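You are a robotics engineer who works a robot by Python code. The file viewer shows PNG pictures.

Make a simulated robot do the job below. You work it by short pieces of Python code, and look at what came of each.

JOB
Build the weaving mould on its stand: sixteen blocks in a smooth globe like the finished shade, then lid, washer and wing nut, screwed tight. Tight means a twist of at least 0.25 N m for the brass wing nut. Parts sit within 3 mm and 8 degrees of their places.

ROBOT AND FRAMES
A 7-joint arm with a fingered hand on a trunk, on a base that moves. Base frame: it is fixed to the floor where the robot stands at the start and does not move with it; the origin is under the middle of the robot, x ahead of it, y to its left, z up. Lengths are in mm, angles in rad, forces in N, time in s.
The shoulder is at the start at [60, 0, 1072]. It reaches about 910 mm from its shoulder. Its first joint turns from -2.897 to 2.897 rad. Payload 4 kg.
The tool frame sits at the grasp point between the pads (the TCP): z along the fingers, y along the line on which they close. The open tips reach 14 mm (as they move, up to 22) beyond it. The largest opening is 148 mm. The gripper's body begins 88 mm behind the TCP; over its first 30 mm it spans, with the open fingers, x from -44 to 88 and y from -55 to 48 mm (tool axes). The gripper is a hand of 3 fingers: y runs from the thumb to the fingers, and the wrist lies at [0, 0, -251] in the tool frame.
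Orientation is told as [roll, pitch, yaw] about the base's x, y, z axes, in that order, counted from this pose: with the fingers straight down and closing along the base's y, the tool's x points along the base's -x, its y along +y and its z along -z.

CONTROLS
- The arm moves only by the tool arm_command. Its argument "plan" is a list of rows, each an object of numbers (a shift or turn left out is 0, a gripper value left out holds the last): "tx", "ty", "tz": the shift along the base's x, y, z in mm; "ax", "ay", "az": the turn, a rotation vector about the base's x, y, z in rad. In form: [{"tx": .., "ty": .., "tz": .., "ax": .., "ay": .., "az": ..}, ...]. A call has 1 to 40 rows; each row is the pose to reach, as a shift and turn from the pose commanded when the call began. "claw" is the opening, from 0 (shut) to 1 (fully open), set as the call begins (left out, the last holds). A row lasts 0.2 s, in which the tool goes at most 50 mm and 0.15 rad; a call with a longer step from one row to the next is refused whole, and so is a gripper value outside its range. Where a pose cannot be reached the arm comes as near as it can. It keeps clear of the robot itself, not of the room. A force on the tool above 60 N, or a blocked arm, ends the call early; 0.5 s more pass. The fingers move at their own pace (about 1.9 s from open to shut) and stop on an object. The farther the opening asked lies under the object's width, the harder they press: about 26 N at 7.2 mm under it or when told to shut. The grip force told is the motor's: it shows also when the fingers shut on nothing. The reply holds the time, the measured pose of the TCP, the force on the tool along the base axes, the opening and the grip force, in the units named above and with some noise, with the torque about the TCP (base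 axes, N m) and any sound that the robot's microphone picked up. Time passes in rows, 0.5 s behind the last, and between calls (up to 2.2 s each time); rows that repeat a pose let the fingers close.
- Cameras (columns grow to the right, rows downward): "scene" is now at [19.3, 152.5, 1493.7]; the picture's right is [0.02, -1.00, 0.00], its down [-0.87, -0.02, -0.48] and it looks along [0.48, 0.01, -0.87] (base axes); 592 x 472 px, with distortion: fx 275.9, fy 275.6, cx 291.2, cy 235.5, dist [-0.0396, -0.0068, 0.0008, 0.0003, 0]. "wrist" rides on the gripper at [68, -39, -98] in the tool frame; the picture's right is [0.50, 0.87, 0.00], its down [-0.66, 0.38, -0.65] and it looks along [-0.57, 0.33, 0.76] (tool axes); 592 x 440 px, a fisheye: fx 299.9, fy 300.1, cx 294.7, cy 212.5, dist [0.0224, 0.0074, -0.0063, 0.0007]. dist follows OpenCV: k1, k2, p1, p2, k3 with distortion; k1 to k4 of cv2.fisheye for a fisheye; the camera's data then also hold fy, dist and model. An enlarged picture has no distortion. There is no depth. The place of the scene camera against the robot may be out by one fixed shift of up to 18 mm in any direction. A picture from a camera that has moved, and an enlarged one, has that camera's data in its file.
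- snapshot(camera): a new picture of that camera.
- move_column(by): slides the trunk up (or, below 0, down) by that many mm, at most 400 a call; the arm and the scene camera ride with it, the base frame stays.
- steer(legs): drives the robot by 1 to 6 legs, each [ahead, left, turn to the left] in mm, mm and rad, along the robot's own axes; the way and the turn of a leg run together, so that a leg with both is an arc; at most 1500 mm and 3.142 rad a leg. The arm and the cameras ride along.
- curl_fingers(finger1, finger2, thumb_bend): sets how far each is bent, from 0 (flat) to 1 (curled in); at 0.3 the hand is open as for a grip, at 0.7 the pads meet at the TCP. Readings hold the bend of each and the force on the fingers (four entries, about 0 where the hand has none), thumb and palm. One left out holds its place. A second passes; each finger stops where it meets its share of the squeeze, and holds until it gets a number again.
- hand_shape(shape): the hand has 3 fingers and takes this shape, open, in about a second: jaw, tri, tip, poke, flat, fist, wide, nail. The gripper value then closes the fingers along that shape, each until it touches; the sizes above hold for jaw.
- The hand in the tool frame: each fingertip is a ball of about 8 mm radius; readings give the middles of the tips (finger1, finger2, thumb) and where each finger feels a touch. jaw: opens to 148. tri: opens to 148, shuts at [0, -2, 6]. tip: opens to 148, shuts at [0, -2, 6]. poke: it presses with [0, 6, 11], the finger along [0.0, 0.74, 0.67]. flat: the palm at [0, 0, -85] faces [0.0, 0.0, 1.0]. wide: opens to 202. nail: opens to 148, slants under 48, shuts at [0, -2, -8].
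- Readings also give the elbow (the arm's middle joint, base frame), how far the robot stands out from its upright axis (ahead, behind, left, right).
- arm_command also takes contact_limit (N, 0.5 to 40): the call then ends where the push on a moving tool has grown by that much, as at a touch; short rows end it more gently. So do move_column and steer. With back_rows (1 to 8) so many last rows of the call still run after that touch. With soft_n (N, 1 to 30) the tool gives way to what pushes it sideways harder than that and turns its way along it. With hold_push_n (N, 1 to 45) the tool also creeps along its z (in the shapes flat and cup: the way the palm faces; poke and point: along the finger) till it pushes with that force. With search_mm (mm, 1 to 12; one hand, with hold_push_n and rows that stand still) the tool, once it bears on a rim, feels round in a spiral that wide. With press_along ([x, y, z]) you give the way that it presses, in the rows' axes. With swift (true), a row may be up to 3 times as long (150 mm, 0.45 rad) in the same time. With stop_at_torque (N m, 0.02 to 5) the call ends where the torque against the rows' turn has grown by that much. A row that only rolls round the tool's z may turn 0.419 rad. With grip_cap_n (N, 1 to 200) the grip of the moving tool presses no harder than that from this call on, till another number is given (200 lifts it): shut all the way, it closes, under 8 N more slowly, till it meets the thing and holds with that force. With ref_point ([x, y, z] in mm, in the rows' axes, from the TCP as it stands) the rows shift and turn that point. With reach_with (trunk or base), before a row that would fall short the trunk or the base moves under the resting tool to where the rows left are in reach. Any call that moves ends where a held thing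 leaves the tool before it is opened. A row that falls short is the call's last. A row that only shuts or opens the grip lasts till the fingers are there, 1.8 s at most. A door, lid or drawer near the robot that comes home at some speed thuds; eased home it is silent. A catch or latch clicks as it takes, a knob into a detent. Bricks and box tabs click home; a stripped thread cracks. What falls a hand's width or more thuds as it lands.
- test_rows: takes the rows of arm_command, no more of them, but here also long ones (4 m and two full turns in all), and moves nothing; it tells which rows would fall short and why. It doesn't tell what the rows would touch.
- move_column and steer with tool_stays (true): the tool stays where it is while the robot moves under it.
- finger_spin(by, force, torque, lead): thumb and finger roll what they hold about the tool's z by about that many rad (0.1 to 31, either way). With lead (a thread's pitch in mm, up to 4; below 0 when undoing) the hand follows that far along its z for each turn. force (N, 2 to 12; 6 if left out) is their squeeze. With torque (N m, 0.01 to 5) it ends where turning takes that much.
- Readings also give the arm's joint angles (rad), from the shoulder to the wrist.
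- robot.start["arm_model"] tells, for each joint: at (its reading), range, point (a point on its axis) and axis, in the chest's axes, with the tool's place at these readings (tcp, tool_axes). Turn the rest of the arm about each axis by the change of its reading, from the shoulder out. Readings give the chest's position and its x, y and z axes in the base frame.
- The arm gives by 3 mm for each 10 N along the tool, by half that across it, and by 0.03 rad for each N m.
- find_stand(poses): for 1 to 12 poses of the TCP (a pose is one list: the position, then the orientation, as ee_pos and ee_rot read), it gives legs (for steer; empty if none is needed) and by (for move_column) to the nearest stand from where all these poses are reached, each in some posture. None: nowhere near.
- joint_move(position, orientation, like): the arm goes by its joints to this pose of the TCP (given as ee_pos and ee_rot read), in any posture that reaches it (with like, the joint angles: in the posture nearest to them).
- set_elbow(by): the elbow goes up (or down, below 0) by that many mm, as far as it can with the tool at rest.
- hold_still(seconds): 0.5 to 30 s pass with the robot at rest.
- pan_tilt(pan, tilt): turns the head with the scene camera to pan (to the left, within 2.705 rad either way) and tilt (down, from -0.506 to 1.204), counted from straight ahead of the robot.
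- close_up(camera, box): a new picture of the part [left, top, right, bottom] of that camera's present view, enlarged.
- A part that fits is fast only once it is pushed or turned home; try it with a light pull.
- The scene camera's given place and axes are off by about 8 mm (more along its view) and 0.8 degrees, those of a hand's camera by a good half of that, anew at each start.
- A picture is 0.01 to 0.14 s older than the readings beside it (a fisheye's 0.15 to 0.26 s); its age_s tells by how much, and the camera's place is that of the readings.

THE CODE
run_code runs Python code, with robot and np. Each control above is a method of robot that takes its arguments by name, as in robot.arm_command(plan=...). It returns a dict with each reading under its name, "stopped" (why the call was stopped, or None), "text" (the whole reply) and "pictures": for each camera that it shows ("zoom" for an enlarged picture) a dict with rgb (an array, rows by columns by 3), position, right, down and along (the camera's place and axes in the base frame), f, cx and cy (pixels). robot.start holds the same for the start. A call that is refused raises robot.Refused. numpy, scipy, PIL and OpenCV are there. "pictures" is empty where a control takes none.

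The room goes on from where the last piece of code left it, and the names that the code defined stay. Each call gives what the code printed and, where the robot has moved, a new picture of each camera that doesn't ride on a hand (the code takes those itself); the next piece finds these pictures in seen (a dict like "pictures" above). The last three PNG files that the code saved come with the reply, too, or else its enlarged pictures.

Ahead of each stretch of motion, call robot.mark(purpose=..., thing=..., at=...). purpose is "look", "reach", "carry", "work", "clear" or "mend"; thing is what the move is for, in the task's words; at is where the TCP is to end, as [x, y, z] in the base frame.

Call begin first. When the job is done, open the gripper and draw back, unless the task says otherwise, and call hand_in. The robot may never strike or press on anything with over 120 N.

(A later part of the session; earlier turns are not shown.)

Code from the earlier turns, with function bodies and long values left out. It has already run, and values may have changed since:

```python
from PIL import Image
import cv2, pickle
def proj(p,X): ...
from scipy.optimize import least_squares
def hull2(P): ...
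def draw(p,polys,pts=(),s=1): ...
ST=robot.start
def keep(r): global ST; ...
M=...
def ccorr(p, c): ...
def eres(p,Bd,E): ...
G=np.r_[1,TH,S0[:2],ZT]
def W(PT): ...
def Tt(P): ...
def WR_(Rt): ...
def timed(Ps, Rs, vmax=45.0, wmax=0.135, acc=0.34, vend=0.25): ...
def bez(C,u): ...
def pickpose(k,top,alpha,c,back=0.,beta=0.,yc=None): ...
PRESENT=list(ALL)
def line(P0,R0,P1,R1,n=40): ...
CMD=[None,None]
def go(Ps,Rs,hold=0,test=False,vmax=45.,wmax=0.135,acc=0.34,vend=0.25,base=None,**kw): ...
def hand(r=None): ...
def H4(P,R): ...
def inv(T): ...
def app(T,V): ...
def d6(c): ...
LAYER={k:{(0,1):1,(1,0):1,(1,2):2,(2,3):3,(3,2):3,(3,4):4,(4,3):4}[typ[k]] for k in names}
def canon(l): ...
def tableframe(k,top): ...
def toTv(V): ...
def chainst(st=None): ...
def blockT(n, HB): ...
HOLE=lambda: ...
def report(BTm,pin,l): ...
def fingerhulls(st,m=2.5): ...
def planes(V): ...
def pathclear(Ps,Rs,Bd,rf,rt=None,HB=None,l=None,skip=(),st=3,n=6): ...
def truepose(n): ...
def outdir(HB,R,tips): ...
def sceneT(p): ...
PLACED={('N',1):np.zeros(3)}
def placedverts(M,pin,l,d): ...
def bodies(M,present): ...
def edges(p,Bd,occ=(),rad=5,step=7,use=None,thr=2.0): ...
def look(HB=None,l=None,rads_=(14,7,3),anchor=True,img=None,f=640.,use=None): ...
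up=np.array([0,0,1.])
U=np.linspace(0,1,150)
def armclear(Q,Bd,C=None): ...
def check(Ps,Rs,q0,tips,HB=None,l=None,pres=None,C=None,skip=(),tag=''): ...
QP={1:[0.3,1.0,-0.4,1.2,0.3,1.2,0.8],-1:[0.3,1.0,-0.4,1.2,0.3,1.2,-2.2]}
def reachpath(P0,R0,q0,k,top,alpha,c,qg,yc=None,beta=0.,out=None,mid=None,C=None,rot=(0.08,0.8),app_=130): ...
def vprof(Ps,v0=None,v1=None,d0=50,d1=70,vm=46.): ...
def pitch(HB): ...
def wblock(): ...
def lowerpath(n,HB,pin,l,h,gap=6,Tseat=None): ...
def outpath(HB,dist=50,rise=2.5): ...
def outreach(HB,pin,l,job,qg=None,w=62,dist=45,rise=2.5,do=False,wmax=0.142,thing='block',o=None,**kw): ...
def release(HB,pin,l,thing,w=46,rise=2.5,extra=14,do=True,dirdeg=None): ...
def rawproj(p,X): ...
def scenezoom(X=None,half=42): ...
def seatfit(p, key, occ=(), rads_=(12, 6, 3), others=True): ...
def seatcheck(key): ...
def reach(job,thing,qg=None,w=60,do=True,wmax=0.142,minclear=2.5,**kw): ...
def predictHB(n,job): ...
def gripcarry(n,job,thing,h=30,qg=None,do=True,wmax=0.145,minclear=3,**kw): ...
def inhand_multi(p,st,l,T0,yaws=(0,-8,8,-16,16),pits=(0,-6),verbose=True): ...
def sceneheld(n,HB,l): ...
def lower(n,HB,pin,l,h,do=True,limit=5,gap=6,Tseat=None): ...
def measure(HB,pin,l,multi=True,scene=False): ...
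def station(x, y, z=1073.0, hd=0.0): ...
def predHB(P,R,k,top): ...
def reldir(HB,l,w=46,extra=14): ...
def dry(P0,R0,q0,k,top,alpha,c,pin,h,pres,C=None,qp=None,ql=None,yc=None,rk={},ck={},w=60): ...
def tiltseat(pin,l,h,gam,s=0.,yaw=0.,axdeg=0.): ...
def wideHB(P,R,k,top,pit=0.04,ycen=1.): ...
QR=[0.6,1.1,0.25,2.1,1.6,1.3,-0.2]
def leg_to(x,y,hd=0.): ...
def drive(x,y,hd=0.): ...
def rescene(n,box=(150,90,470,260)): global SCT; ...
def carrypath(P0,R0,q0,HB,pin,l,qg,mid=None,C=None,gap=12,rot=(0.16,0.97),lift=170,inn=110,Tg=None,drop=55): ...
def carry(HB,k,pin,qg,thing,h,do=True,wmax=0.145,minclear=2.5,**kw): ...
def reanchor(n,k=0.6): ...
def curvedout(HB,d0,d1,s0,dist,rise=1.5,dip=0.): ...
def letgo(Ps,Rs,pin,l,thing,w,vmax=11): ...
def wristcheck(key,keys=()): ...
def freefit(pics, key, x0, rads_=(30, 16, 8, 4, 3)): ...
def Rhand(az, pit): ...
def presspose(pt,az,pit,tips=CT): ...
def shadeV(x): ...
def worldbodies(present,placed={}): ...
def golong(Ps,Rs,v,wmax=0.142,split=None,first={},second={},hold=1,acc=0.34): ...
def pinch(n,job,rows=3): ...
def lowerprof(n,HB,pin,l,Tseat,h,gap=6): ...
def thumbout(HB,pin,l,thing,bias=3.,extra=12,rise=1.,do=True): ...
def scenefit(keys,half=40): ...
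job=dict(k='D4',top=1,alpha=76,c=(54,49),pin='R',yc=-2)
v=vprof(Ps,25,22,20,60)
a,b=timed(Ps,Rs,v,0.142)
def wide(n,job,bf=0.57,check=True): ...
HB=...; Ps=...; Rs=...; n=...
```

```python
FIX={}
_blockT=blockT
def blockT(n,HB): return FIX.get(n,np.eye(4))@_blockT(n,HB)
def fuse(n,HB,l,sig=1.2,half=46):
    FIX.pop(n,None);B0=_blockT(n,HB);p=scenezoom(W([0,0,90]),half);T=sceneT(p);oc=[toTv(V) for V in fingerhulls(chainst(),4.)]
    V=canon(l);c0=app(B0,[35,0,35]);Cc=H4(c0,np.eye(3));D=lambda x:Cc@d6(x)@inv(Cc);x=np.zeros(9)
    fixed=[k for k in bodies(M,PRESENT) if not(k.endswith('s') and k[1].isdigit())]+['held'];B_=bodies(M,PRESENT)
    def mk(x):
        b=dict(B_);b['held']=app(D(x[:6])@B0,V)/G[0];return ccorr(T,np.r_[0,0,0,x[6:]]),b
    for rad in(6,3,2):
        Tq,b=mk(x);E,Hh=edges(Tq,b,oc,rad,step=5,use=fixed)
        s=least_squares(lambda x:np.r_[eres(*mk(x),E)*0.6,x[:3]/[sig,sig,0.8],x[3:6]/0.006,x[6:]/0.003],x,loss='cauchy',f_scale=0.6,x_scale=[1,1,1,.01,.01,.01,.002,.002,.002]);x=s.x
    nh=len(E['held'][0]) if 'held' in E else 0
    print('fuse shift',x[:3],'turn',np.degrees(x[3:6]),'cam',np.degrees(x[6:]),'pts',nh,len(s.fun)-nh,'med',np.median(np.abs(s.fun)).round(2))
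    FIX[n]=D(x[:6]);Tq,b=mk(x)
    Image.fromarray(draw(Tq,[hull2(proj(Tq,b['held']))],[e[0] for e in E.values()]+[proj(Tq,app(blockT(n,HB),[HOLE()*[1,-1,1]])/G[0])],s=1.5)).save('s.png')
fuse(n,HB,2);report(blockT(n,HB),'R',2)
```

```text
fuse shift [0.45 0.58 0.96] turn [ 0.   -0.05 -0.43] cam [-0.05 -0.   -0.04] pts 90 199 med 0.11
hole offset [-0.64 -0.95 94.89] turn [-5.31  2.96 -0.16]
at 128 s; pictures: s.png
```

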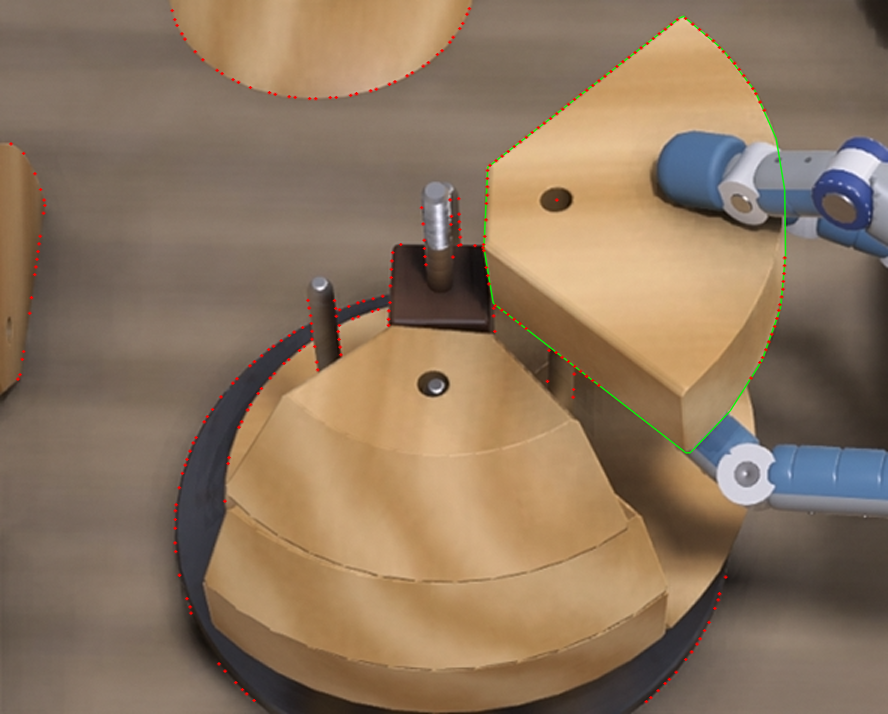

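```python
def lowerdo(n,HB,pin,l,TS,h,limit=7,vmax=5,gap=6):
    Ps,Rs=lowerprof(n,HB,pin,l,TS,h,gap);check(Ps,Rs,ST['joint angles'],ST['fingertips'],tag='lower')
    t=go(Ps,Rs,vmax=vmax,wmax=0.04,acc=0.6,vend=0.4,hold=1,test=True)
    if not t[1].startswith('every row'): print(t);return
    r=go(Ps,Rs,vmax=vmax,wmax=0.04,acc=0.6,vend=0.4,hold=1,contact_limit=limit);hand();return r
TS=lambda h:tiltseat('R',2,h,np.interp(h,[30,45],[1.5,0]),0.5,np.interp(h,[29,45],[0,0.8]))
r=lowerdo(n,HB,'R',2,TS,29)
n,HB=measure(HB,'R',2,multi=False)
Ps,Rs=curvedout(HB,42,58,20,58,rise=1.5);check(Ps,Rs,ST['joint angles'],38)
```

```text
lower rows 5 ik 0.0 margin 0.27 q [ 0.51  1.22  0.14  2.12  1.64  1.55 -0.22] arm [('table', 21), ('D2', 110), ('trunk', 82)]
     [('R1s', (-1.0, 'h22', 0.99)), ('D1', (8.7, 'h5', 0.77)), ('N3s', (9.6, 'h22', 0.65)), ('N2s', (9.7, 'h22', 0.99)), ('N1s', (11.6, 'h22', 0.99))]
rows 17 stopped None t 131.2 err [-1.5   0.18 -0.59] [-0.09  0.04 -0.06] F [-0.3, -1.0, 0.2] M [-0.03, 0.05, -0.02] q [0.518, 1.215, 0.143, 2.126, 1.642, 1.543, -0.215] {}
{'width': 32.6, 'grip_force': 21.7, 'bend': [0.56, 0.56, 0.67], 'finger forces': [10.5, 12.2, 0.0, 0.0, 20.8, 0.1], 'fingertips': [[29.4, 18.2, 5.5], [-27.5, 18.6, 6.2], [-0.3, -20.5, 9.7]], 'touch': [[29.6, 13.1, 7.1], [-29.7, 12.9, 8.0], [0.1, -14.7, 8.8]]}
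inhand 207 / 221 shift [-0.06 -0.07 -0.1 ] turn (pitch,yaw,roll) [0.12 0.04 0.05]
W28 fit [  0.44 277.  ] pic-cmd [-0.33 -0.95 -0.72] [ 0.1  -0.03  0.04] pic-read [ 1.17 -1.13 -0.13] pitch (np.float64(-6.2), np.float64(-0.1)) tips [array([ 82.3, -19.5,  42.2]), array([ 27.1, -19.7,  55.8]), array([53.7, 19.5, 49.7])]
hole offset [ 0.76 -0.04 28.21] turn [-1.01 -0.29  0.2 ]
 rows 4 ik 0.0 margin 0.4 q [ 0.6   1.2   0.06  2.07  1.52  1.6  -0.14] arm [('table', 20), ('D2', 113), ('trunk', 83)]
     [('D1', (-4.4, 'h10', 0.78)), ('R1s', (-0.7, 'h22', 0.0)), ('N2s', (8.0, 'h26', 0.0)), ('N1s', (10.5, 'h23', 0.0)), ('N3s', (13.7, 'h27', 0.0))]
at 131 s; pictures: scene, o.png
```

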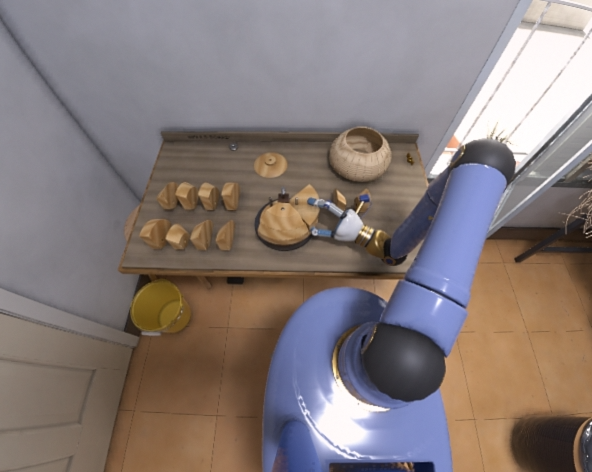

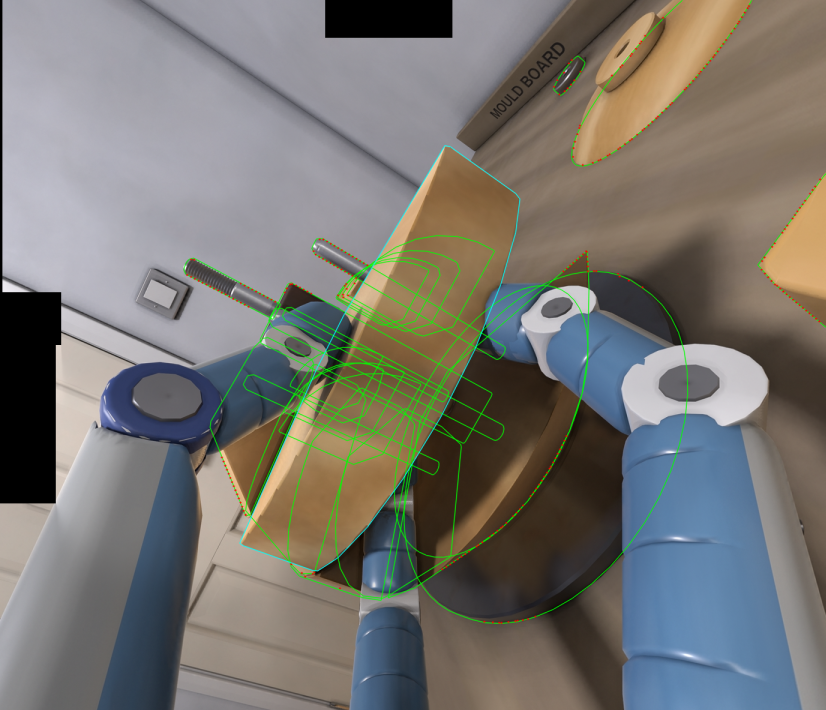

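```python
for d0,d1 in((58,70),(62,72),(68,75)):
    Ps,Rs=curvedout(HB,d0,d1,20,54,rise=1.5);print(d0,d1,pathclear(Ps,Rs,worldbodies(PRESENT),36,n=4))
reanchor(n)
Ps,Rs=curvedout(HB,64,74,20,54,rise=1.5)
if min(v[0] for k,v in pathclear(Ps,Rs,worldbodies(PRESENT),36) if k!='R1s')>2.5:
    letgo(Ps,Rs,'R',2,'second-layer block',56,vmax=14);scenefit([('R',2),('R',1),('N',3)])
```

```text
58 70 [('R1s', (-0.5, 'h22', 0.0)), ('D1', (2.9, 'h5', 0.24)), ('N2s', (8.9, 'h26', 0.0)), ('N1s', (11.1, 'h22', 0.0))]
62 72 [('R1s', (-0.5, 'h22', 0.0)), ('D1', (3.8, 'h5', 0.24)), ('N2s', (8.9, 'h26', 0.0)), ('N1s', (11.1, 'h22', 0.0))]
68 75 [('R1s', (-0.5, 'h22', 0.0)), ('D1', (5.1, 'h5', 0.18)), ('N2s', (8.9, 'h26', 0.0)), ('N1s', (11.1, 'h22', 0.0))]
out rows 4 ik 0.0 margin 0.4 q [ 0.6   1.21  0.05  2.12  1.52  1.61 -0.2 ] arm [('table', 19), ('D2', 113), ('trunk', 83)]
     [('R1s', (-0.6, 'h22', 0.0)), ('D1', (4.4, 'h5', 0.24)), ('N2s', (9.0, 'h26', 0.0)), ('N1s', (11.0, 'h23', 0.0)), ('N3s', (14.4, 'h26', 0.0))]
rows 10 stopped None t 133.7 err [-2.02 -0.35  1.14] [-0.15  0.06 -0.09] F [0.5, 0.5, -0.3] M [-0.01, -0.01, -0.01] q [0.592, 1.199, 0.047, 2.129, 1.522, 1.611, -0.195] {}
('R', 2) shift [ 0.57 -1.26] yaw 1.59 up 2.42 n 101 med 0.32
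not seen
('N', 3) shift [ 1.18 -0.53] yaw 0.53 up 2.1 n 110 med 0.36
at 134 s; pictures: scene, s.png
```

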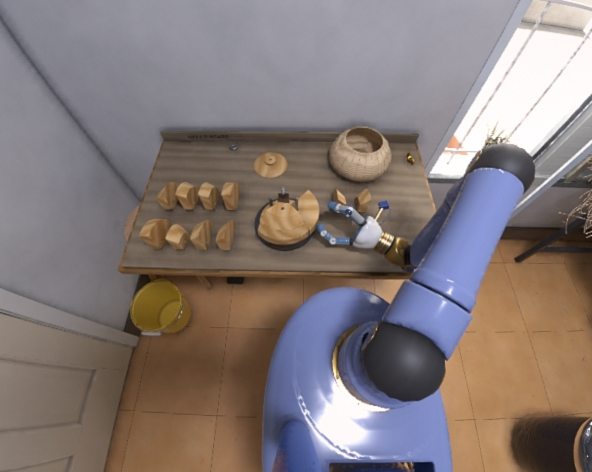

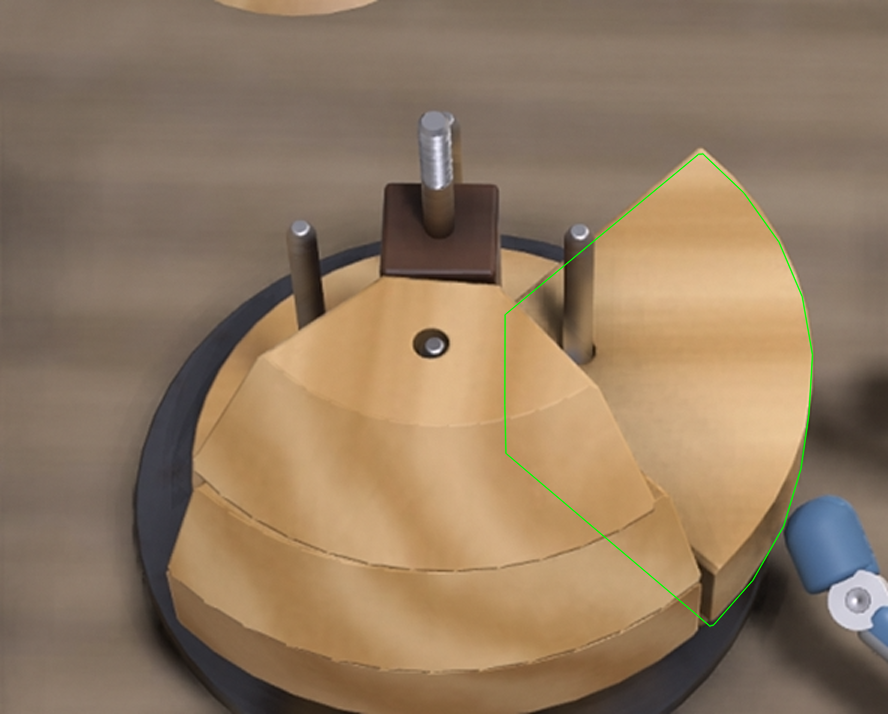

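```python
n=wristcheck(('R',2),[('R',1),('N',1),('N',2),('N',3),('N',4)])
job=dict(k='A2',top=1,alpha=75,c=(48,47),pin='R',yc=-7.2)
Bd=worldbodies(PRESENT)
for w_,yc,c in((60,-7.2,(50,52)),(70,-3,(50,50)),(76,-2,(50,48))):
    P,R=pickpose('A2',1,75,c,yc=yc);print(w_,yc,c,pathclear([P],[R],Bd,w_/2+8,n=4))
```

```text
W29 fit [  0.29 439.  ] pic-cmd [ 0.43 -0.68 -1.28] [-0.09  0.1   0.08] pic-read [ 2.45 -0.33 -2.42] [0.06 0.04 0.17]
('R', 2) shift [-0.78  0.21] yaw 1.71 up -0.01 n 207 med 0.09
('R', 1) shift [ 1.32 -0.34] yaw 0.74 up 1.35 n 63 med 0.12
not seen
('N', 2) shift [-0. -0.] yaw -1.23 up 0.0 n 15 med 0.07
('N', 3) shift [-0.01 -0.05] yaw -0.9 up 0.99 n 61 med 0.33
('N', 4) shift [0.95 0.22] yaw -1.68 up 0.02 n 66 med 0.06
60 -7.2 (50, 52) [('A2', (4.0, 'h31', 0.0)), ('A1', (12.6, 'h26', 0.0)), ('A3', (18.5, 'h47', 0.0)), ('B2', (21.2, 'h78', 0.0))]
70 -3 (50, 50) [('A2', (2.3, 'h31', 0.0)), ('A3', (9.9, 'h47', 0.0)), ('A1', (14.9, 'h26', 0.0)), ('B2', (21.6, 'h78', 0.0))]
76 -2 (50, 48) [('A2', (2.8, 'h31', 0.0)), ('A3', (6.1, 'h47', 0.0)), ('A1', (14.7, 'h26', 0.0)), ('B2', (20.6, 'h78', 0.0))]
at 134 s; pictures: o.png
```

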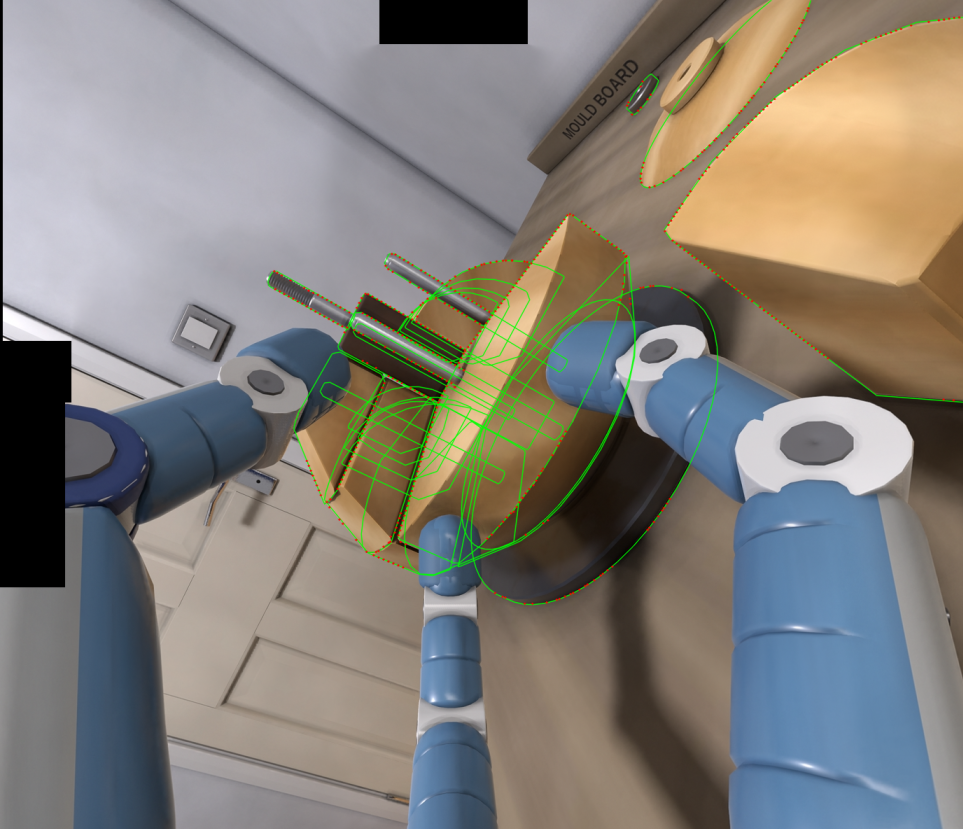

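```python
PLACED['R',2]=np.array([0,0,np.radians(1.7)]);PLACED['R',1]=np.array([0,0,np.radians(0.4)]);PLACED['N',4]=np.array([0,-0.7,np.radians(-4.)]);PLACED['N',3]=np.array([0.3,-0.3,0.]);PLACED['N',2]=np.array([0.5,0,np.radians(-0.8)])
reanchor(n)
job=dict(k='A2',top=1,alpha=75,c=(52,48),pin='R',yc=-3)
Ps,Rs=reachpath(*CMD,ST['joint angles'],'A2',1,job['alpha'],job['c'],[-0.8,1.0,-0.2,1.2,0.2,1.2,1.8],yc=-3,out=up*190+WR_(np.eye(3))@[-25,-15,0],mid=W([-170,-20,270]),rot=(0.08,0.8),app_=120)
print(pathclear(Ps[:50],Rs[:50],worldbodies(PRESENT),36));print(pathclear(Ps[20:],Rs[20:],worldbodies(PRESENT),47))
check(Ps,Rs,ST['joint angles'],47);v=vprof(Ps,25,20,20,70);print(go(Ps,Rs,vmax=v,hold=1,test=True))
```

```text
[('R2s', (8.4, 'h31', 0.0)), ('D1', (14.6, 'h10', 0.0)), ('R1s', (21.0, 'h30', 0.0)), ('table', (28.2, 'h77', 0.0)), ('stud', (29.1, 'h7', 0.98)), ('N2s', (35.9, 'h28', 0.0))]
[('A2', (4.3, 'h31', 0.99)), ('A3', (7.3, 'h47', 0.99)), ('A1', (13.5, 'h26', 0.99)), ('stud', (14.1, 'h5', 0.28)), ('B1', (18.1, 'h5', 0.92)), ('B2', (19.8, 'h5', 0.97))]
 rows 25 ik 0.0 margin 0.14 q [-0.84  1.06 -0.11  1.11  0.3   1.19  2.21] arm [('table', 20), ('stud', 131), ('trunk', 59)]
     [('A2', (4.3, 'h31', 0.99)), ('R2s', (6.7, 'h31', 0.0)), ('A3', (7.3, 'h47', 0.99)), ('D1', (10.0, 'h12', 0.0)), ('A1', (13.5, 'h26', 0.99))]
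(29, 'every row is in reach\nfingertips at the last pose, as now bent (base frame): [[515.0, 279.0, 802.0], [452.0, 258.0, 820.0], [470.0, 322.0, 810.0]]')
at 134 s; pictures: scene
```

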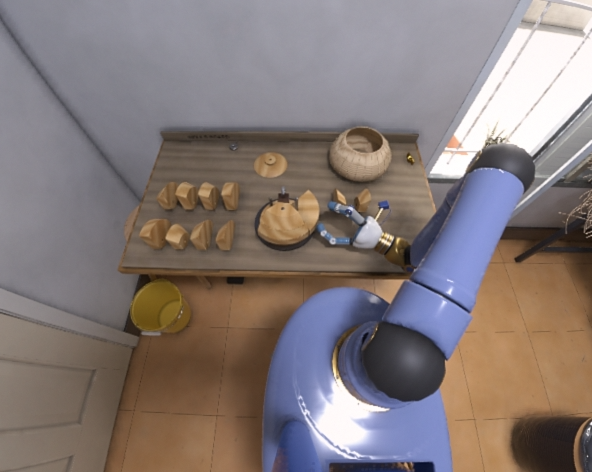

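```python
def reach2(job,thing,qg,w,back=72,pause=True,**kw):
    yc=job.get('yc');Ps,Rs=reachpath(*CMD,ST['joint angles'],job['k'],job['top'],job['alpha'],job['c'],qg,yc=yc,**kw)
    check(Ps,Rs,ST['joint angles'],w/2+8,tag='reach');cl=pathclear(Ps,Rs,worldbodies(PRESENT),w/2+8)[0][1][0]
    i=int(np.argmax(np.linalg.norm(Ps-Ps[-1],axis=1)<back)) if pause else len(Ps)-1
    a,b=Ps[:i+1],Rs[:i+1];v=vprof(a,25,25 if pause else 20,20,20 if pause else 70);t=go(a,b,vmax=v,wmax=0.145,hold=1,test=True);print(t[0],t[1][:80],cl)
    if cl<2.5 or not t[1].startswith('every row'): return
    robot.mark(purpose='reach',thing=thing,at=list(map(float,Ps[-1])))
    go(a,b,vmax=v,wmax=0.145,hold=1,claw=w/148)
    if pause:
        n=look(anchor=False)
        if np.linalg.norm(truepose(n)[:3,3]-CMD[0])>7: print('check the picture');return
        reanchor(n,0.9);P1,R1=Ps[-1],Rs[-1];pm=pickpose(job['k'],job['top'],job['alpha'],job['c'],back*0.75,yc=yc)[0]
        go(bez([CMD[0],pm,P1],U),line(*CMD,P1,R1,50)[1]+[R1]*100,vmax=22,hold=1)
    return look(anchor=False)
job['yc']=-3.3
n=reach2(job,'third-layer block',[-0.8,1.0,-0.2,1.2,0.2,1.2,1.8],78,out=up*190+WR_(np.eye(3))@[-25,-15,0],mid=W([-170,-20,270]),rot=(0.08,0.75),app_=120)
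if n:
    HB=wide(n,job)
    carry(HB,'A2','R',QR,'third-layer block',27,mid=W([-140,40,330]),do=False,lift=175,drop=75)
```

```text
reach rows 26 ik 0.0 margin 0.15 q [-0.83  1.05 -0.1   1.11  0.29  1.19  2.22] arm [('table', 20), ('stud', 140), ('trunk', 60)]
     [('A2', (4.6, 'h31', 0.99)), ('R2s', (6.7, 'h31', 0.0)), ('A3', (7.5, 'h47', 0.99)), ('D1', (10.0, 'h12', 0.0)), ('A1', (13.2, 'h26', 0.99))]
25 every row is in reach
fingertips at the last pose, as now bent (base frame): [[5 4.6
rows 25 stopped None t 139.0 err [-2.13  0.08  1.49] [-0.08 -0.13 -0.25] F [0.3, 0.0, 0.2] M [0.0, -0.02, 0.04] q [-0.808, 0.97, -0.096, 1.038, 0.262, 1.337, 2.241] {}
W30 fit [  0.25 570.  ] pic-cmd [-1.18  0.38  0.16] [-0.26 -0.17 -0.1 ] pic-read [ 0.95  0.3  -1.33] [-0.18 -0.04  0.14]
rows 7 stopped None t 140.8 err [ 0.26 -0.71  1.12] [-0.09 -0.07 -0.25] F [0.7, 0.4, 0.6] M [0.01, -0.04, 0.02] q [-0.827, 1.049, -0.087, 1.114, 0.278, 1.183, 2.227] {}
W31 fit [  0.4 379. ] pic-cmd [0.19 0.56 0.58] [-0.05 -0.28  0.03] pic-read [-0.07  1.26 -0.55] [ 0.04 -0.2   0.28]
before [array([ 92. , -26.4,  38.4]), array([ 12.3, -25.6,  58.9]), array([52.8, 43.8, 47.5])]
{'width': 33.5, 'grip_force': 19.0, 'bend': [0.55, 0.54, 0.67], 'finger forces': [9.7, 9.4, 0.0, 0.0, 19.3, 0.1], 'fingertips': [[30.0, 20.2, 6.2], [-30.1, 21.0, 5.9], [0.4, -16.5, 8.0]], 'touch': [[29.4, 16.0, 6.3], [-29.8, 14.6, 7.0], [-0.8, -11.6, 7.9]]}
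inhand 191 / 211 shift [-0.14  1.34 -0.18] turn (pitch,yaw,roll) [ 0.19  0.78 -0.23]
(np.float64(0.2), np.float64(-0.2)) [array([ 81.2, -17.6,  40. ]), array([ 23.4, -18.2,  56.4]), array([52.3, 19.2, 46. ])]
carry rows 24 ik 0.0 margin 0.26 q [ 0.43  0.91  0.07  2.29  1.71  1.52 -0.06] arm [('table', 119), ('D2', 134), ('trunk', 87)]
     [('post', (10.5, 'blk', 0.99)), ('N4s', (10.8, 'blk', 0.99)), ('stud', (11.4, 'blk', 0.99)), ('A1', (14.0, 'h26', 0.0)), ('pinR', (14.2, 'blk', 0.99))]
25 every row is in reach
fingertips at the last pose, as now bent (base frame): [[647.0, 0.0, 905.0], [ True
at 142 s; pictures: scene, o.png, w.png
```

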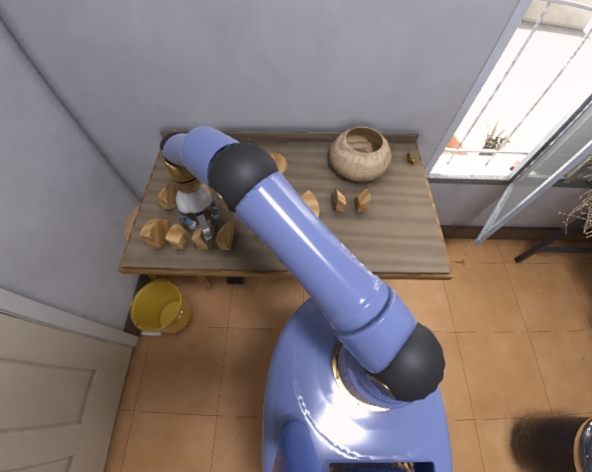

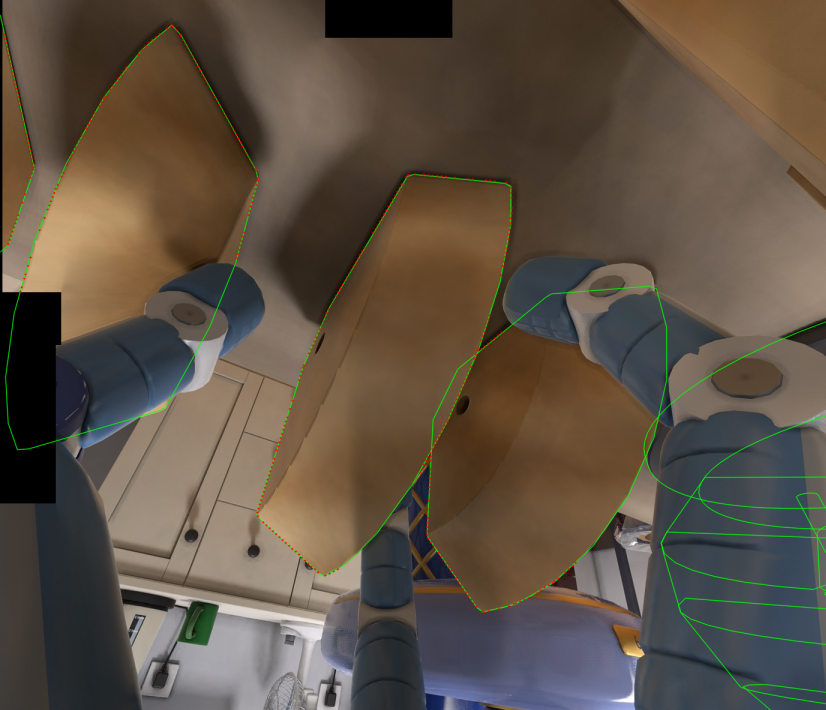

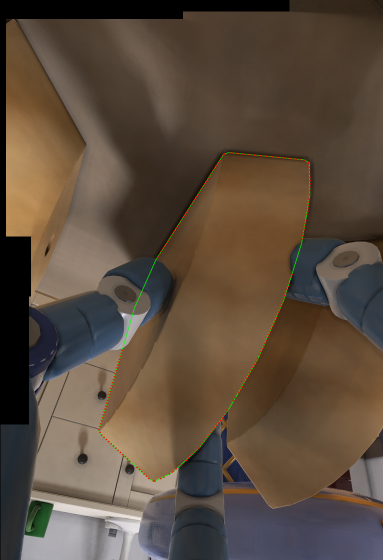

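```python
def settle(HB):
    t=np.array(ST['fingertips']);Cp=H4((t[:2].mean(0)+t[2])/2,np.eye(3));return Cp@d6(np.array([0,-3,2,np.radians(-5.3-pitch(HB)[0]),0,0]))@inv(Cp)@HB
HB=settle(HB)
if carry(HB,'A2','R',QR,'third-layer block',27,mid=W([-140,40,330]),lift=175,drop=75):
    n,HB=measure(HB,'R',3,multi=False);fuse(n,HB,3);report(blockT(n,HB),'R',3)
    TS=lambda h:tiltseat('R',3,h,np.interp(h,[29,45],[1.5,0]),0.5,np.interp(h,[28,45],[0,0.8]))
    Ps,Rs=lowerprof(n,HB,'R',3,TS,29);check(Ps,Rs,ST['joint angles'],ST['fingertips'])
```

```text
carry rows 24 ik 0.0 margin 0.3 q [ 0.47  1.    0.11  2.25  1.68  1.58 -0.11] arm [('table', 91), ('D2', 123), ('trunk', 85)]
     [('post', (10.5, 'blk', 0.99)), ('N4s', (10.8, 'blk', 0.99)), ('stud', (11.4, 'blk', 0.99)), ('A1', (14.0, 'h26', 0.0)), ('pinR', (14.2, 'blk', 0.99))]
25 every row is in reach
fingertips at the last pose, as now bent (base frame): [[647.0, 0.0, 902.0], [ True
rows 25 stopped None t 147.6 err [-0.78 -0.11  1.92] [-0.16 -0.08 -0.27] F [-0.6, -0.2, -0.6] M [-0.02, 0.01, 0.05] q [0.459, 0.991, 0.093, 2.26, 1.686, 1.595, -0.115] {}
{'width': 32.3, 'grip_force': 21.2, 'bend': [0.56, 0.56, 0.67], 'finger forces': [11.0, 11.2, 0.0, 0.0, 21.4, 0.1], 'fingertips': [[27.9, 17.4, 5.1], [-28.3, 18.0, 4.9], [0.4, -19.6, 9.9]], 'touch': [[29.2, 13.7, 6.8], [-29.2, 12.8, 6.8], [-0.2, -14.9, 8.9]]}
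inhand 189 / 202 shift [ 0.42 -0.99 -0.78] turn (pitch,yaw,roll) [-1.66 -0.54  0.23]
W32 fit [  0.27 246.  ] pic-cmd [-0.43 -0.63 -0.04] [ 0.06 -0.    0.44] pic-read [ 0.35 -0.53 -1.96] pitch (np.float64(-7.0), np.float64(-0.1)) tips [array([ 78.9, -18.9,  40.8]), array([ 24.6, -19.5,  55.5]), array([52.3, 18.4, 47.6])]
hole offset [-1.56 -1.83 65.88] turn [-1.3   0.95  1.  ]
fuse shift [ 0.01 -0.71  1.81] turn [-0.04 -0.11 -0.29] cam [-0.07 -0.01 -0.04] pts 79 211 med 0.11
hole offset [-1.46 -2.55 67.68] turn [-1.34  0.84  0.71]
 rows 3 ik 0.0 margin 0.32 q [ 0.45  1.13  0.09  2.18  1.69  1.61 -0.19] arm [('table', 46), ('D2', 111), ('trunk', 83)]
     [('R2s', (-3.3, 'h22', 0.99)), ('N3s', (7.1, 'h22', 0.99)), ('N2s', (9.8, 'h22', 0.99)), ('N4s', (11.4, 'h26', 0.65)), ('D1', (12.5, 'h5', 0.99))]
at 148 s; pictures: scene, o.png, s.png
```

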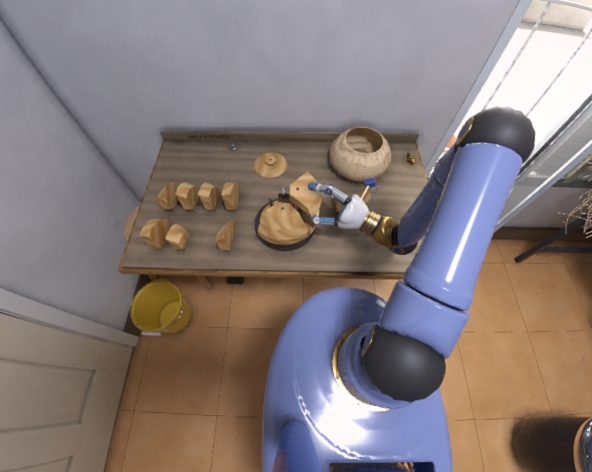

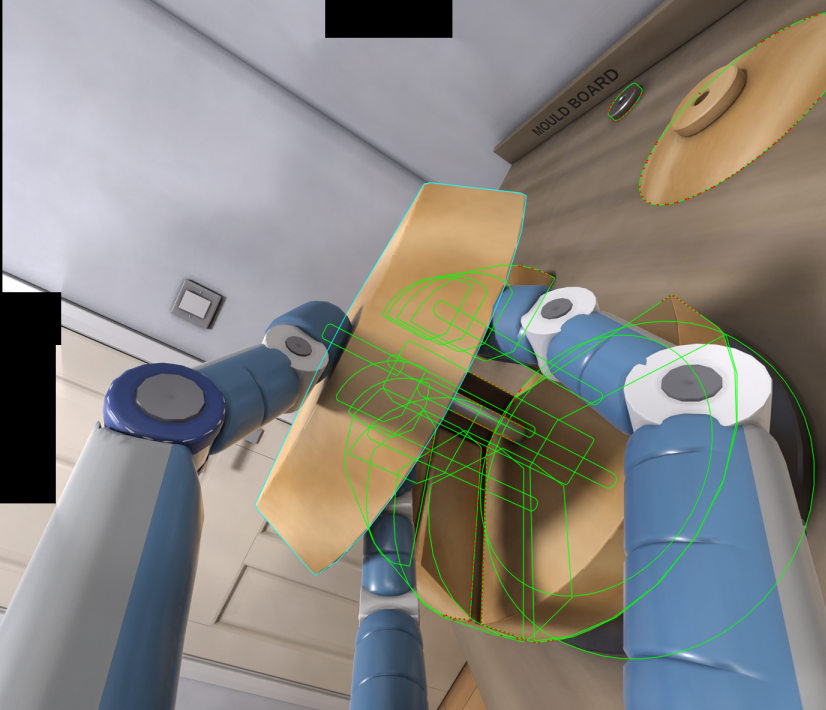

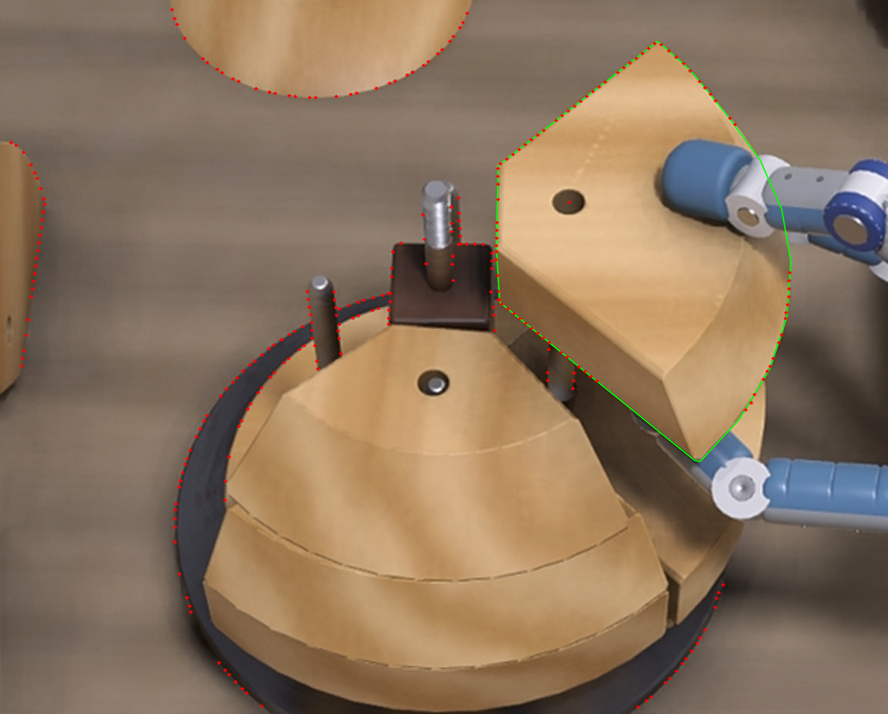

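```python
TS=lambda h:tiltseat('R',3,h,np.interp(h,[29,45],[3,0]),0.5,np.interp(h,[28,45],[0.3,0.8]),-15)
r=lowerdo(n,HB,'R',3,TS,28.5)
n,HB=measure(HB,'R',3,multi=False)
for d0,d1 in((45,60),(52,65),(60,70)):
    Ps,Rs=curvedout(HB,d0,d1,20,56,rise=1.5);print(d0,d1,pathclear(Ps,Rs,worldbodies(PRESENT),36,n=4))
```

```text
lower rows 3 ik 0.0 margin 0.32 q [ 0.44  1.11  0.08  2.19  1.69  1.58 -0.17] arm [('table', 53), ('D2', 111), ('trunk', 84)]
     [('R2s', (-1.9, 'h22', 0.99)), ('N3s', (7.6, 'h22', 0.99)), ('N2s', (10.9, 'h22', 0.99)), ('N4s', (11.5, 'h26', 0.65)), ('D1', (12.3, 'h5', 0.99))]
rows 10 stopped None t 149.8 err [-1.87 -0.39  1.12] [ 0.3  -0.11 -0.06] F [0.5, -2.3, 1.1] M [0.01, 0.08, -0.03] q [0.449, 1.105, 0.089, 2.197, 1.689, 1.585, -0.18] {}
{'width': 32.3, 'grip_force': 24.3, 'bend': [0.57, 0.56, 0.67], 'finger forces': [11.1, 13.2, 0.1, 0.0, 22.1, 0.0], 'fingertips': [[27.9, 17.4, 5.1], [-28.3, 18.0, 4.9], [0.4, -19.6, 9.9]], 'touch': [[28.2, 13.7, 7.4], [-29.3, 13.4, 7.3], [0.4, -14.6, 8.3]]}
inhand 182 / 199 shift [ 0.17 -0.1  -0.05] turn (pitch,yaw,roll) [ 0.65 -0.27  0.28]
W33 fit [  0.39 170.  ] pic-cmd [ 0.13 -0.79  0.09] [ 0.46 -0.07  0.21] pic-read [ 2.   -0.39 -1.03] pitch (np.float64(-6.3), np.float64(0.2)) tips [array([ 78.9, -18.9,  41.1]), array([ 24.5, -19.7,  55.5]), array([52. , 18.3, 47.4])]
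hole offset [ 0.56 -0.02 27.58] turn [-1.8   0.62  0.68]
45 60 [('R2s', (-1.5, 'h22', 0.0)), ('D1', (2.6, 'h5', 0.3)), ('N3s', (6.4, 'h26', 0.0)), ('N2s', (10.1, 'h22', 0.0))]
52 65 [('R2s', (-1.5, 'h22', 0.0)), ('D1', (4.4, 'h5', 0.3)), ('N3s', (6.4, 'h26', 0.0)), ('N2s', (10.1, 'h22', 0.0))]
60 70 [('R2s', (-1.5, 'h22', 0.0)), ('D1', (6.4, 'h5', 0.24)), ('N3s', (6.4, 'h26', 0.0)), ('N2s', (10.1, 'h22', 0.0))]
at 150 s; pictures: scene, o.png
```

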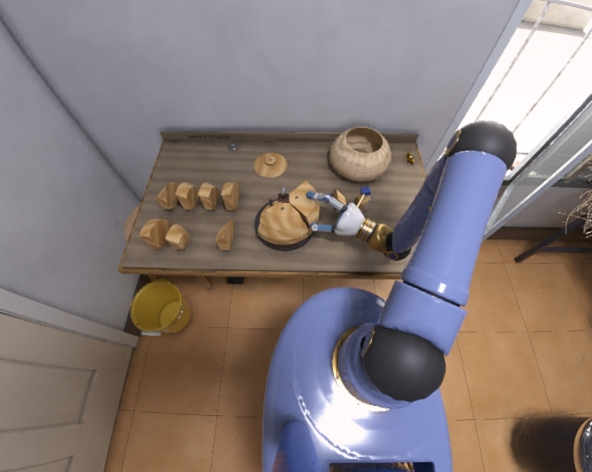

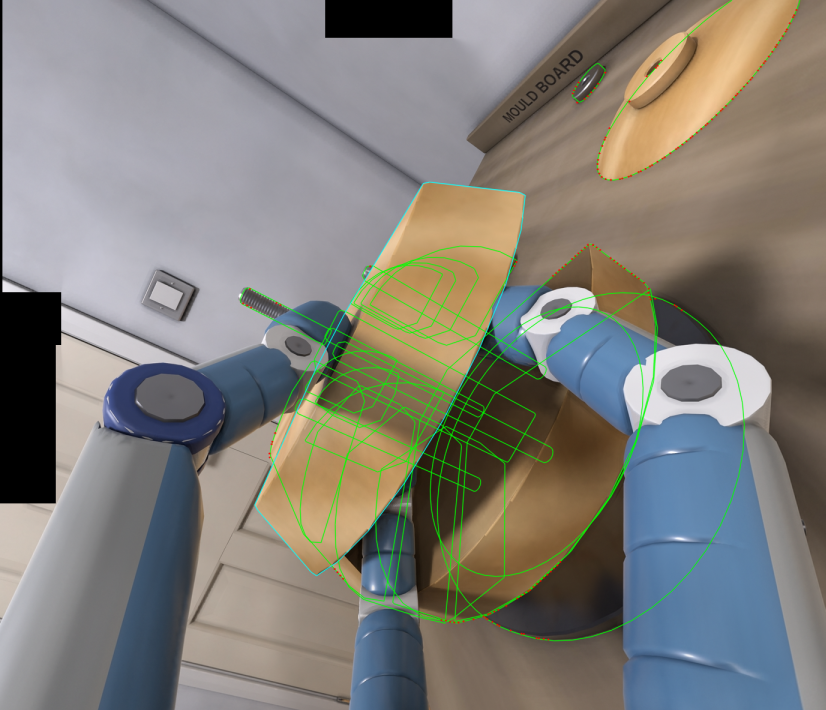

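```python
reanchor(n)
Ps,Rs=curvedout(HB,66,77,20,56,rise=2)
letgo(Ps,Rs,'R',3,'third-layer block',56,vmax=14)
n=wristcheck(('R',3),[('R',2)]);scenefit([('R',3)])
```

```text
out rows 4 ik 0.0 margin 0.36 q [ 0.53  1.1  -0.    2.2   1.55  1.65 -0.17] arm [('table', 52), ('D2', 112), ('trunk', 82)]
     [('R2s', (-1.5, 'h22', 0.0)), ('N3s', (6.7, 'h26', 0.0)), ('D1', (7.6, 'h5', 0.24)), ('N2s', (10.4, 'h22', 0.0)), ('N4s', (15.5, 'h28', 0.0))]
rows 10 stopped None t 152.2 err [-0.36  0.19  0.77] [-0.12 -0.21 -0.24] F [-0.2, -0.1, 0.6] M [0.01, -0.02, 0.04] q [0.525, 1.096, -0.014, 2.206, 1.553, 1.655, -0.173] {}
W34 fit [  0.37 399.  ] pic-cmd [ 0.78 -0.35 -1.16] [-0.05 -0.16 -0.05] pic-read [ 1.14 -0.54 -1.93] [0.07 0.05 0.19]
('R', 3) shift [0.28 0.07] yaw -0.18 up -0.06 n 186 med 0.14
('R', 2) shift [-0.01 -0.19] yaw 1.88 up 0.21 n 86 med 0.3
('R', 3) shift [ 0.72 -0.12] yaw -0.71 up 1.4 n 97 med 0.23
at 152 s; pictures: scene, o.png, s.png
```

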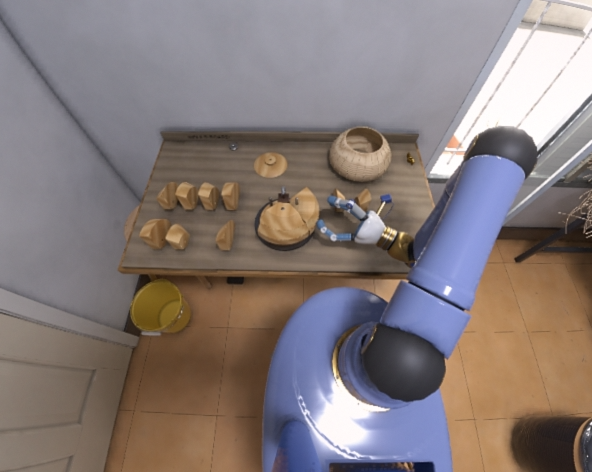

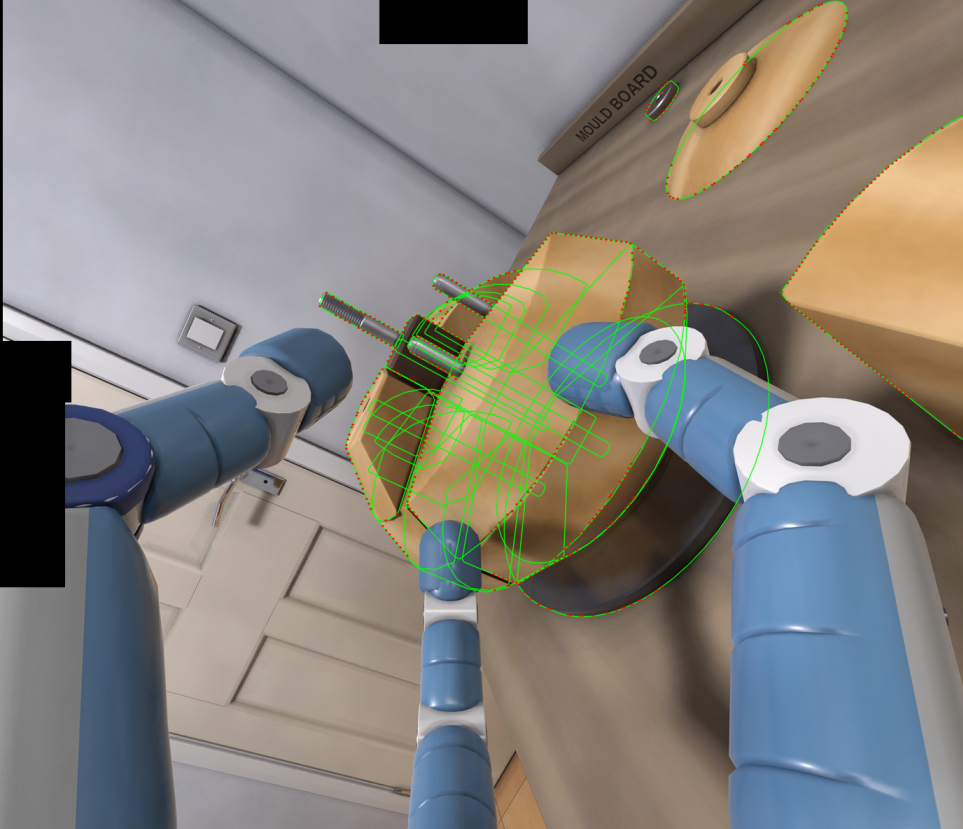

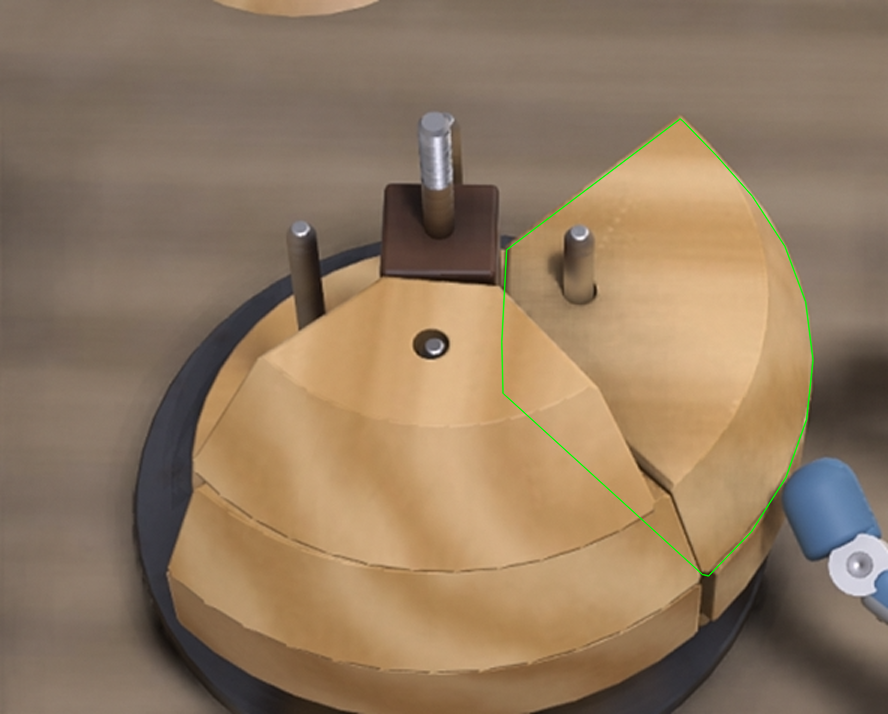

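```python
PLACED['R',3]=np.array([0.3,0,np.radians(-0.3)])
def WT_(rf): return [[.866*rf-1,rf/2+1.5,5.5],[-.866*rf+1,rf/2+1.5,5.5],[0,rf/2+1.5-37.7,9.5]]
def wideHBs(P,R,k,top,rf,yc):
    HB=inv(H4(P,R))@tableframe(k,top);c=app(inv(HB),[0,yc,5.8]);c[1]=0;pit=np.radians(6)
    eu=HB[:3,0].copy();ew=np.array([0,-np.cos(pit),np.sin(pit)]);eu-=ew*(eu@ew);eu/=np.linalg.norm(eu);A=np.c_[eu,ew,np.cross(eu,ew)]
    return H4(np.array([0,rf/2+1.5-19.3,7.5])-A@c,A)
Bd=worldbodies(PRESENT);Bd2=worldbodies([k for k in PRESENT if k!='D2'])
for al,c,rf in((70,(42,32),34),(72,(43,30),34),(74,(44,29),34),(72,(43,30),30),(74,(44,29),38)):
    yc=(rf+6)/2-8-14;P,R=pickpose('D2',1,al,c,yc=yc);w_=2*(rf+6+7-8)
    print(al,c,rf,'yc',yc,'w',w_,pathclear([P],[R],Bd,rf+13,n=4));HBp=wideHBs(P,R,'D2',1,rf,yc);print('    tips',[app(inv(HBp),t)[[0,2]].round() for t in WT_(rf)])
    for gam,h,axd in((9,18,-15),(10,18,-27),(10,18,0)):
        T=tiltseat('R',4,h,gam,.7,0,axd)@inv(HBp);print('    ',gam,h,axd,pathclear([T[:3,3]],[T[:3,:3]],Bd2,WT_(rf),n=3))
```

```text
70 (42, 32) 34 yc -2.0 w 78 [('shade', (-2.0, 'h78', 0.0)), ('D1', (-1.3, 'h45', 0.0)), ('D2', (3.3, 'h31', 0.0)), ('table', (9.9, 'h15', 0.0))]
    tips [array([69., 22.]), array([15., 42.]), array([42., 32.])]
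     9 18 -15 [('R3s', (-4.5, 'h23', 0.0)), ('N3s', (4.3, 'h24', 0.0)), ('N4s', (4.5, 'h26', 0.0))]
     10 18 -27 [('R3s', (-2.4, 'h23', 0.0)), ('N4s', (4.2, 'h26', 0.0)), ('N3s', (5.4, 'h26', 0.0))]
     10 18 0 [('R3s', (-5.9, 'h23', 0.0)), ('N3s', (4.1, 'h25', 0.0)), ('N4s', (5.2, 'h26', 0.0))]
72 (43, 30) 34 yc -2.0 w 78 [('D1', (-1.3, 'h45', 0.0)), ('shade', (0.1, 'h78', 0.0)), ('D2', (3.3, 'h31', 0.0)), ('table', (9.2, 'h15', 0.0))]
    tips [array([70., 21.]), array([16., 39.]), array([43., 30.])]
     9 18 -15 [('R3s', (-5.0, 'h23', 0.0)), ('N3s', (3.7, 'h24', 0.0)), ('N4s', (4.3, 'h26', 0.0))]
     10 18 -27 [('R3s', (-3.0, 'h23', 0.0)), ('N4s', (3.9, 'h26', 0.0)), ('N3s', (4.5, 'h23', 0.0))]
     10 18 0 [('R3s', (-6.3, 'h23', 0.0)), ('N3s', (3.6, 'h25', 0.0)), ('pinR', (4.7, 'h31', 0.0))]
74 (44, 29) 34 yc -2.0 w 78 [('D1', (-1.3, 'h45', 0.0)), ('shade', (1.6, 'h6', 0.0)), ('D2', (3.3, 'h31', 0.0)), ('table', (9.6, 'h15', 0.0))]
    tips [array([71., 21.]), array([17., 37.]), array([44., 29.])]
     9 18 -15 [('R3s', (-6.2, 'h22', 0.0)), ('pinR', (2.8, 'h31', 0.0)), ('N3s', (2.9, 'h22', 0.0))]
     10 18 -27 [('R3s', (-4.0, 'h22', 0.0)), ('pinR', (3.0, 'h31', 0.0)), ('N3s', (3.5, 'h22', 0.0))]
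     10 18 0 [('R3s', (-7.4, 'h22', 0.0)), ('pinR', (2.7, 'h31', 0.0)), ('N3s', (3.3, 'h22', 0.0))]
72 (43, 30) 30 yc -4.0 w 70 [('shade', (-0.6, 'h78', 0.0)), ('D2', (3.3, 'h31', 0.0)), ('D1', (3.6, 'h44', 0.0)), ('table', (10.3, 'h15', 0.0))]
    tips [array([67., 22.]), array([19., 38.]), array([43., 30.])]
     9 18 -15 [('R3s', (-6.3, 'h22', 0.0)), ('pinR', (2.4, 'h31', 0.0)), ('N3s', (4.5, 'h22', 0.0))]
     10 18 -27 [('R3s', (-4.2, 'h22', 0.0)), ('pinR', (2.5, 'h31', 0.0)), ('N3s', (4.7, 'h23', 0.0))]
     10 18 0 [('R3s', (-7.4, 'h23', 0.0)), ('pinR', (2.3, 'h31', 0.0)), ('N3s', (4.9, 'h26', 0.0))]
74 (44, 29) 38 yc 0.0 w 86 [('D1', (-6.7, 'h45', 0.0)), ('shade', (0.7, 'h6', 0.0)), ('D2', (3.3, 'h31', 0.0)), ('table', (8.6, 'h15', 0.0))]
    tips [array([75., 20.]), array([13., 38.]), array([44., 29.])]
     9 18 -15 [('R3s', (-4.7, 'h22', 0.0)), ('N4s', (2.4, 'h26', 0.0)), ('N3s', (2.5, 'h22', 0.0))]
     10 18 -27 [('R3s', (-2.6, 'h22', 0.0)), ('N4s', (2.1, 'h26', 0.0)), ('N3s', (3.6, 'h22', 0.0))]
     10 18 0 [('R3s', (-6.0, 'h22', 0.0)), ('N3s', (2.4, 'h23', 0.0)), ('N4s', (3.0, 'h26', 0.0))]
at 152 s; pictures: none, as the robot has not moved
```

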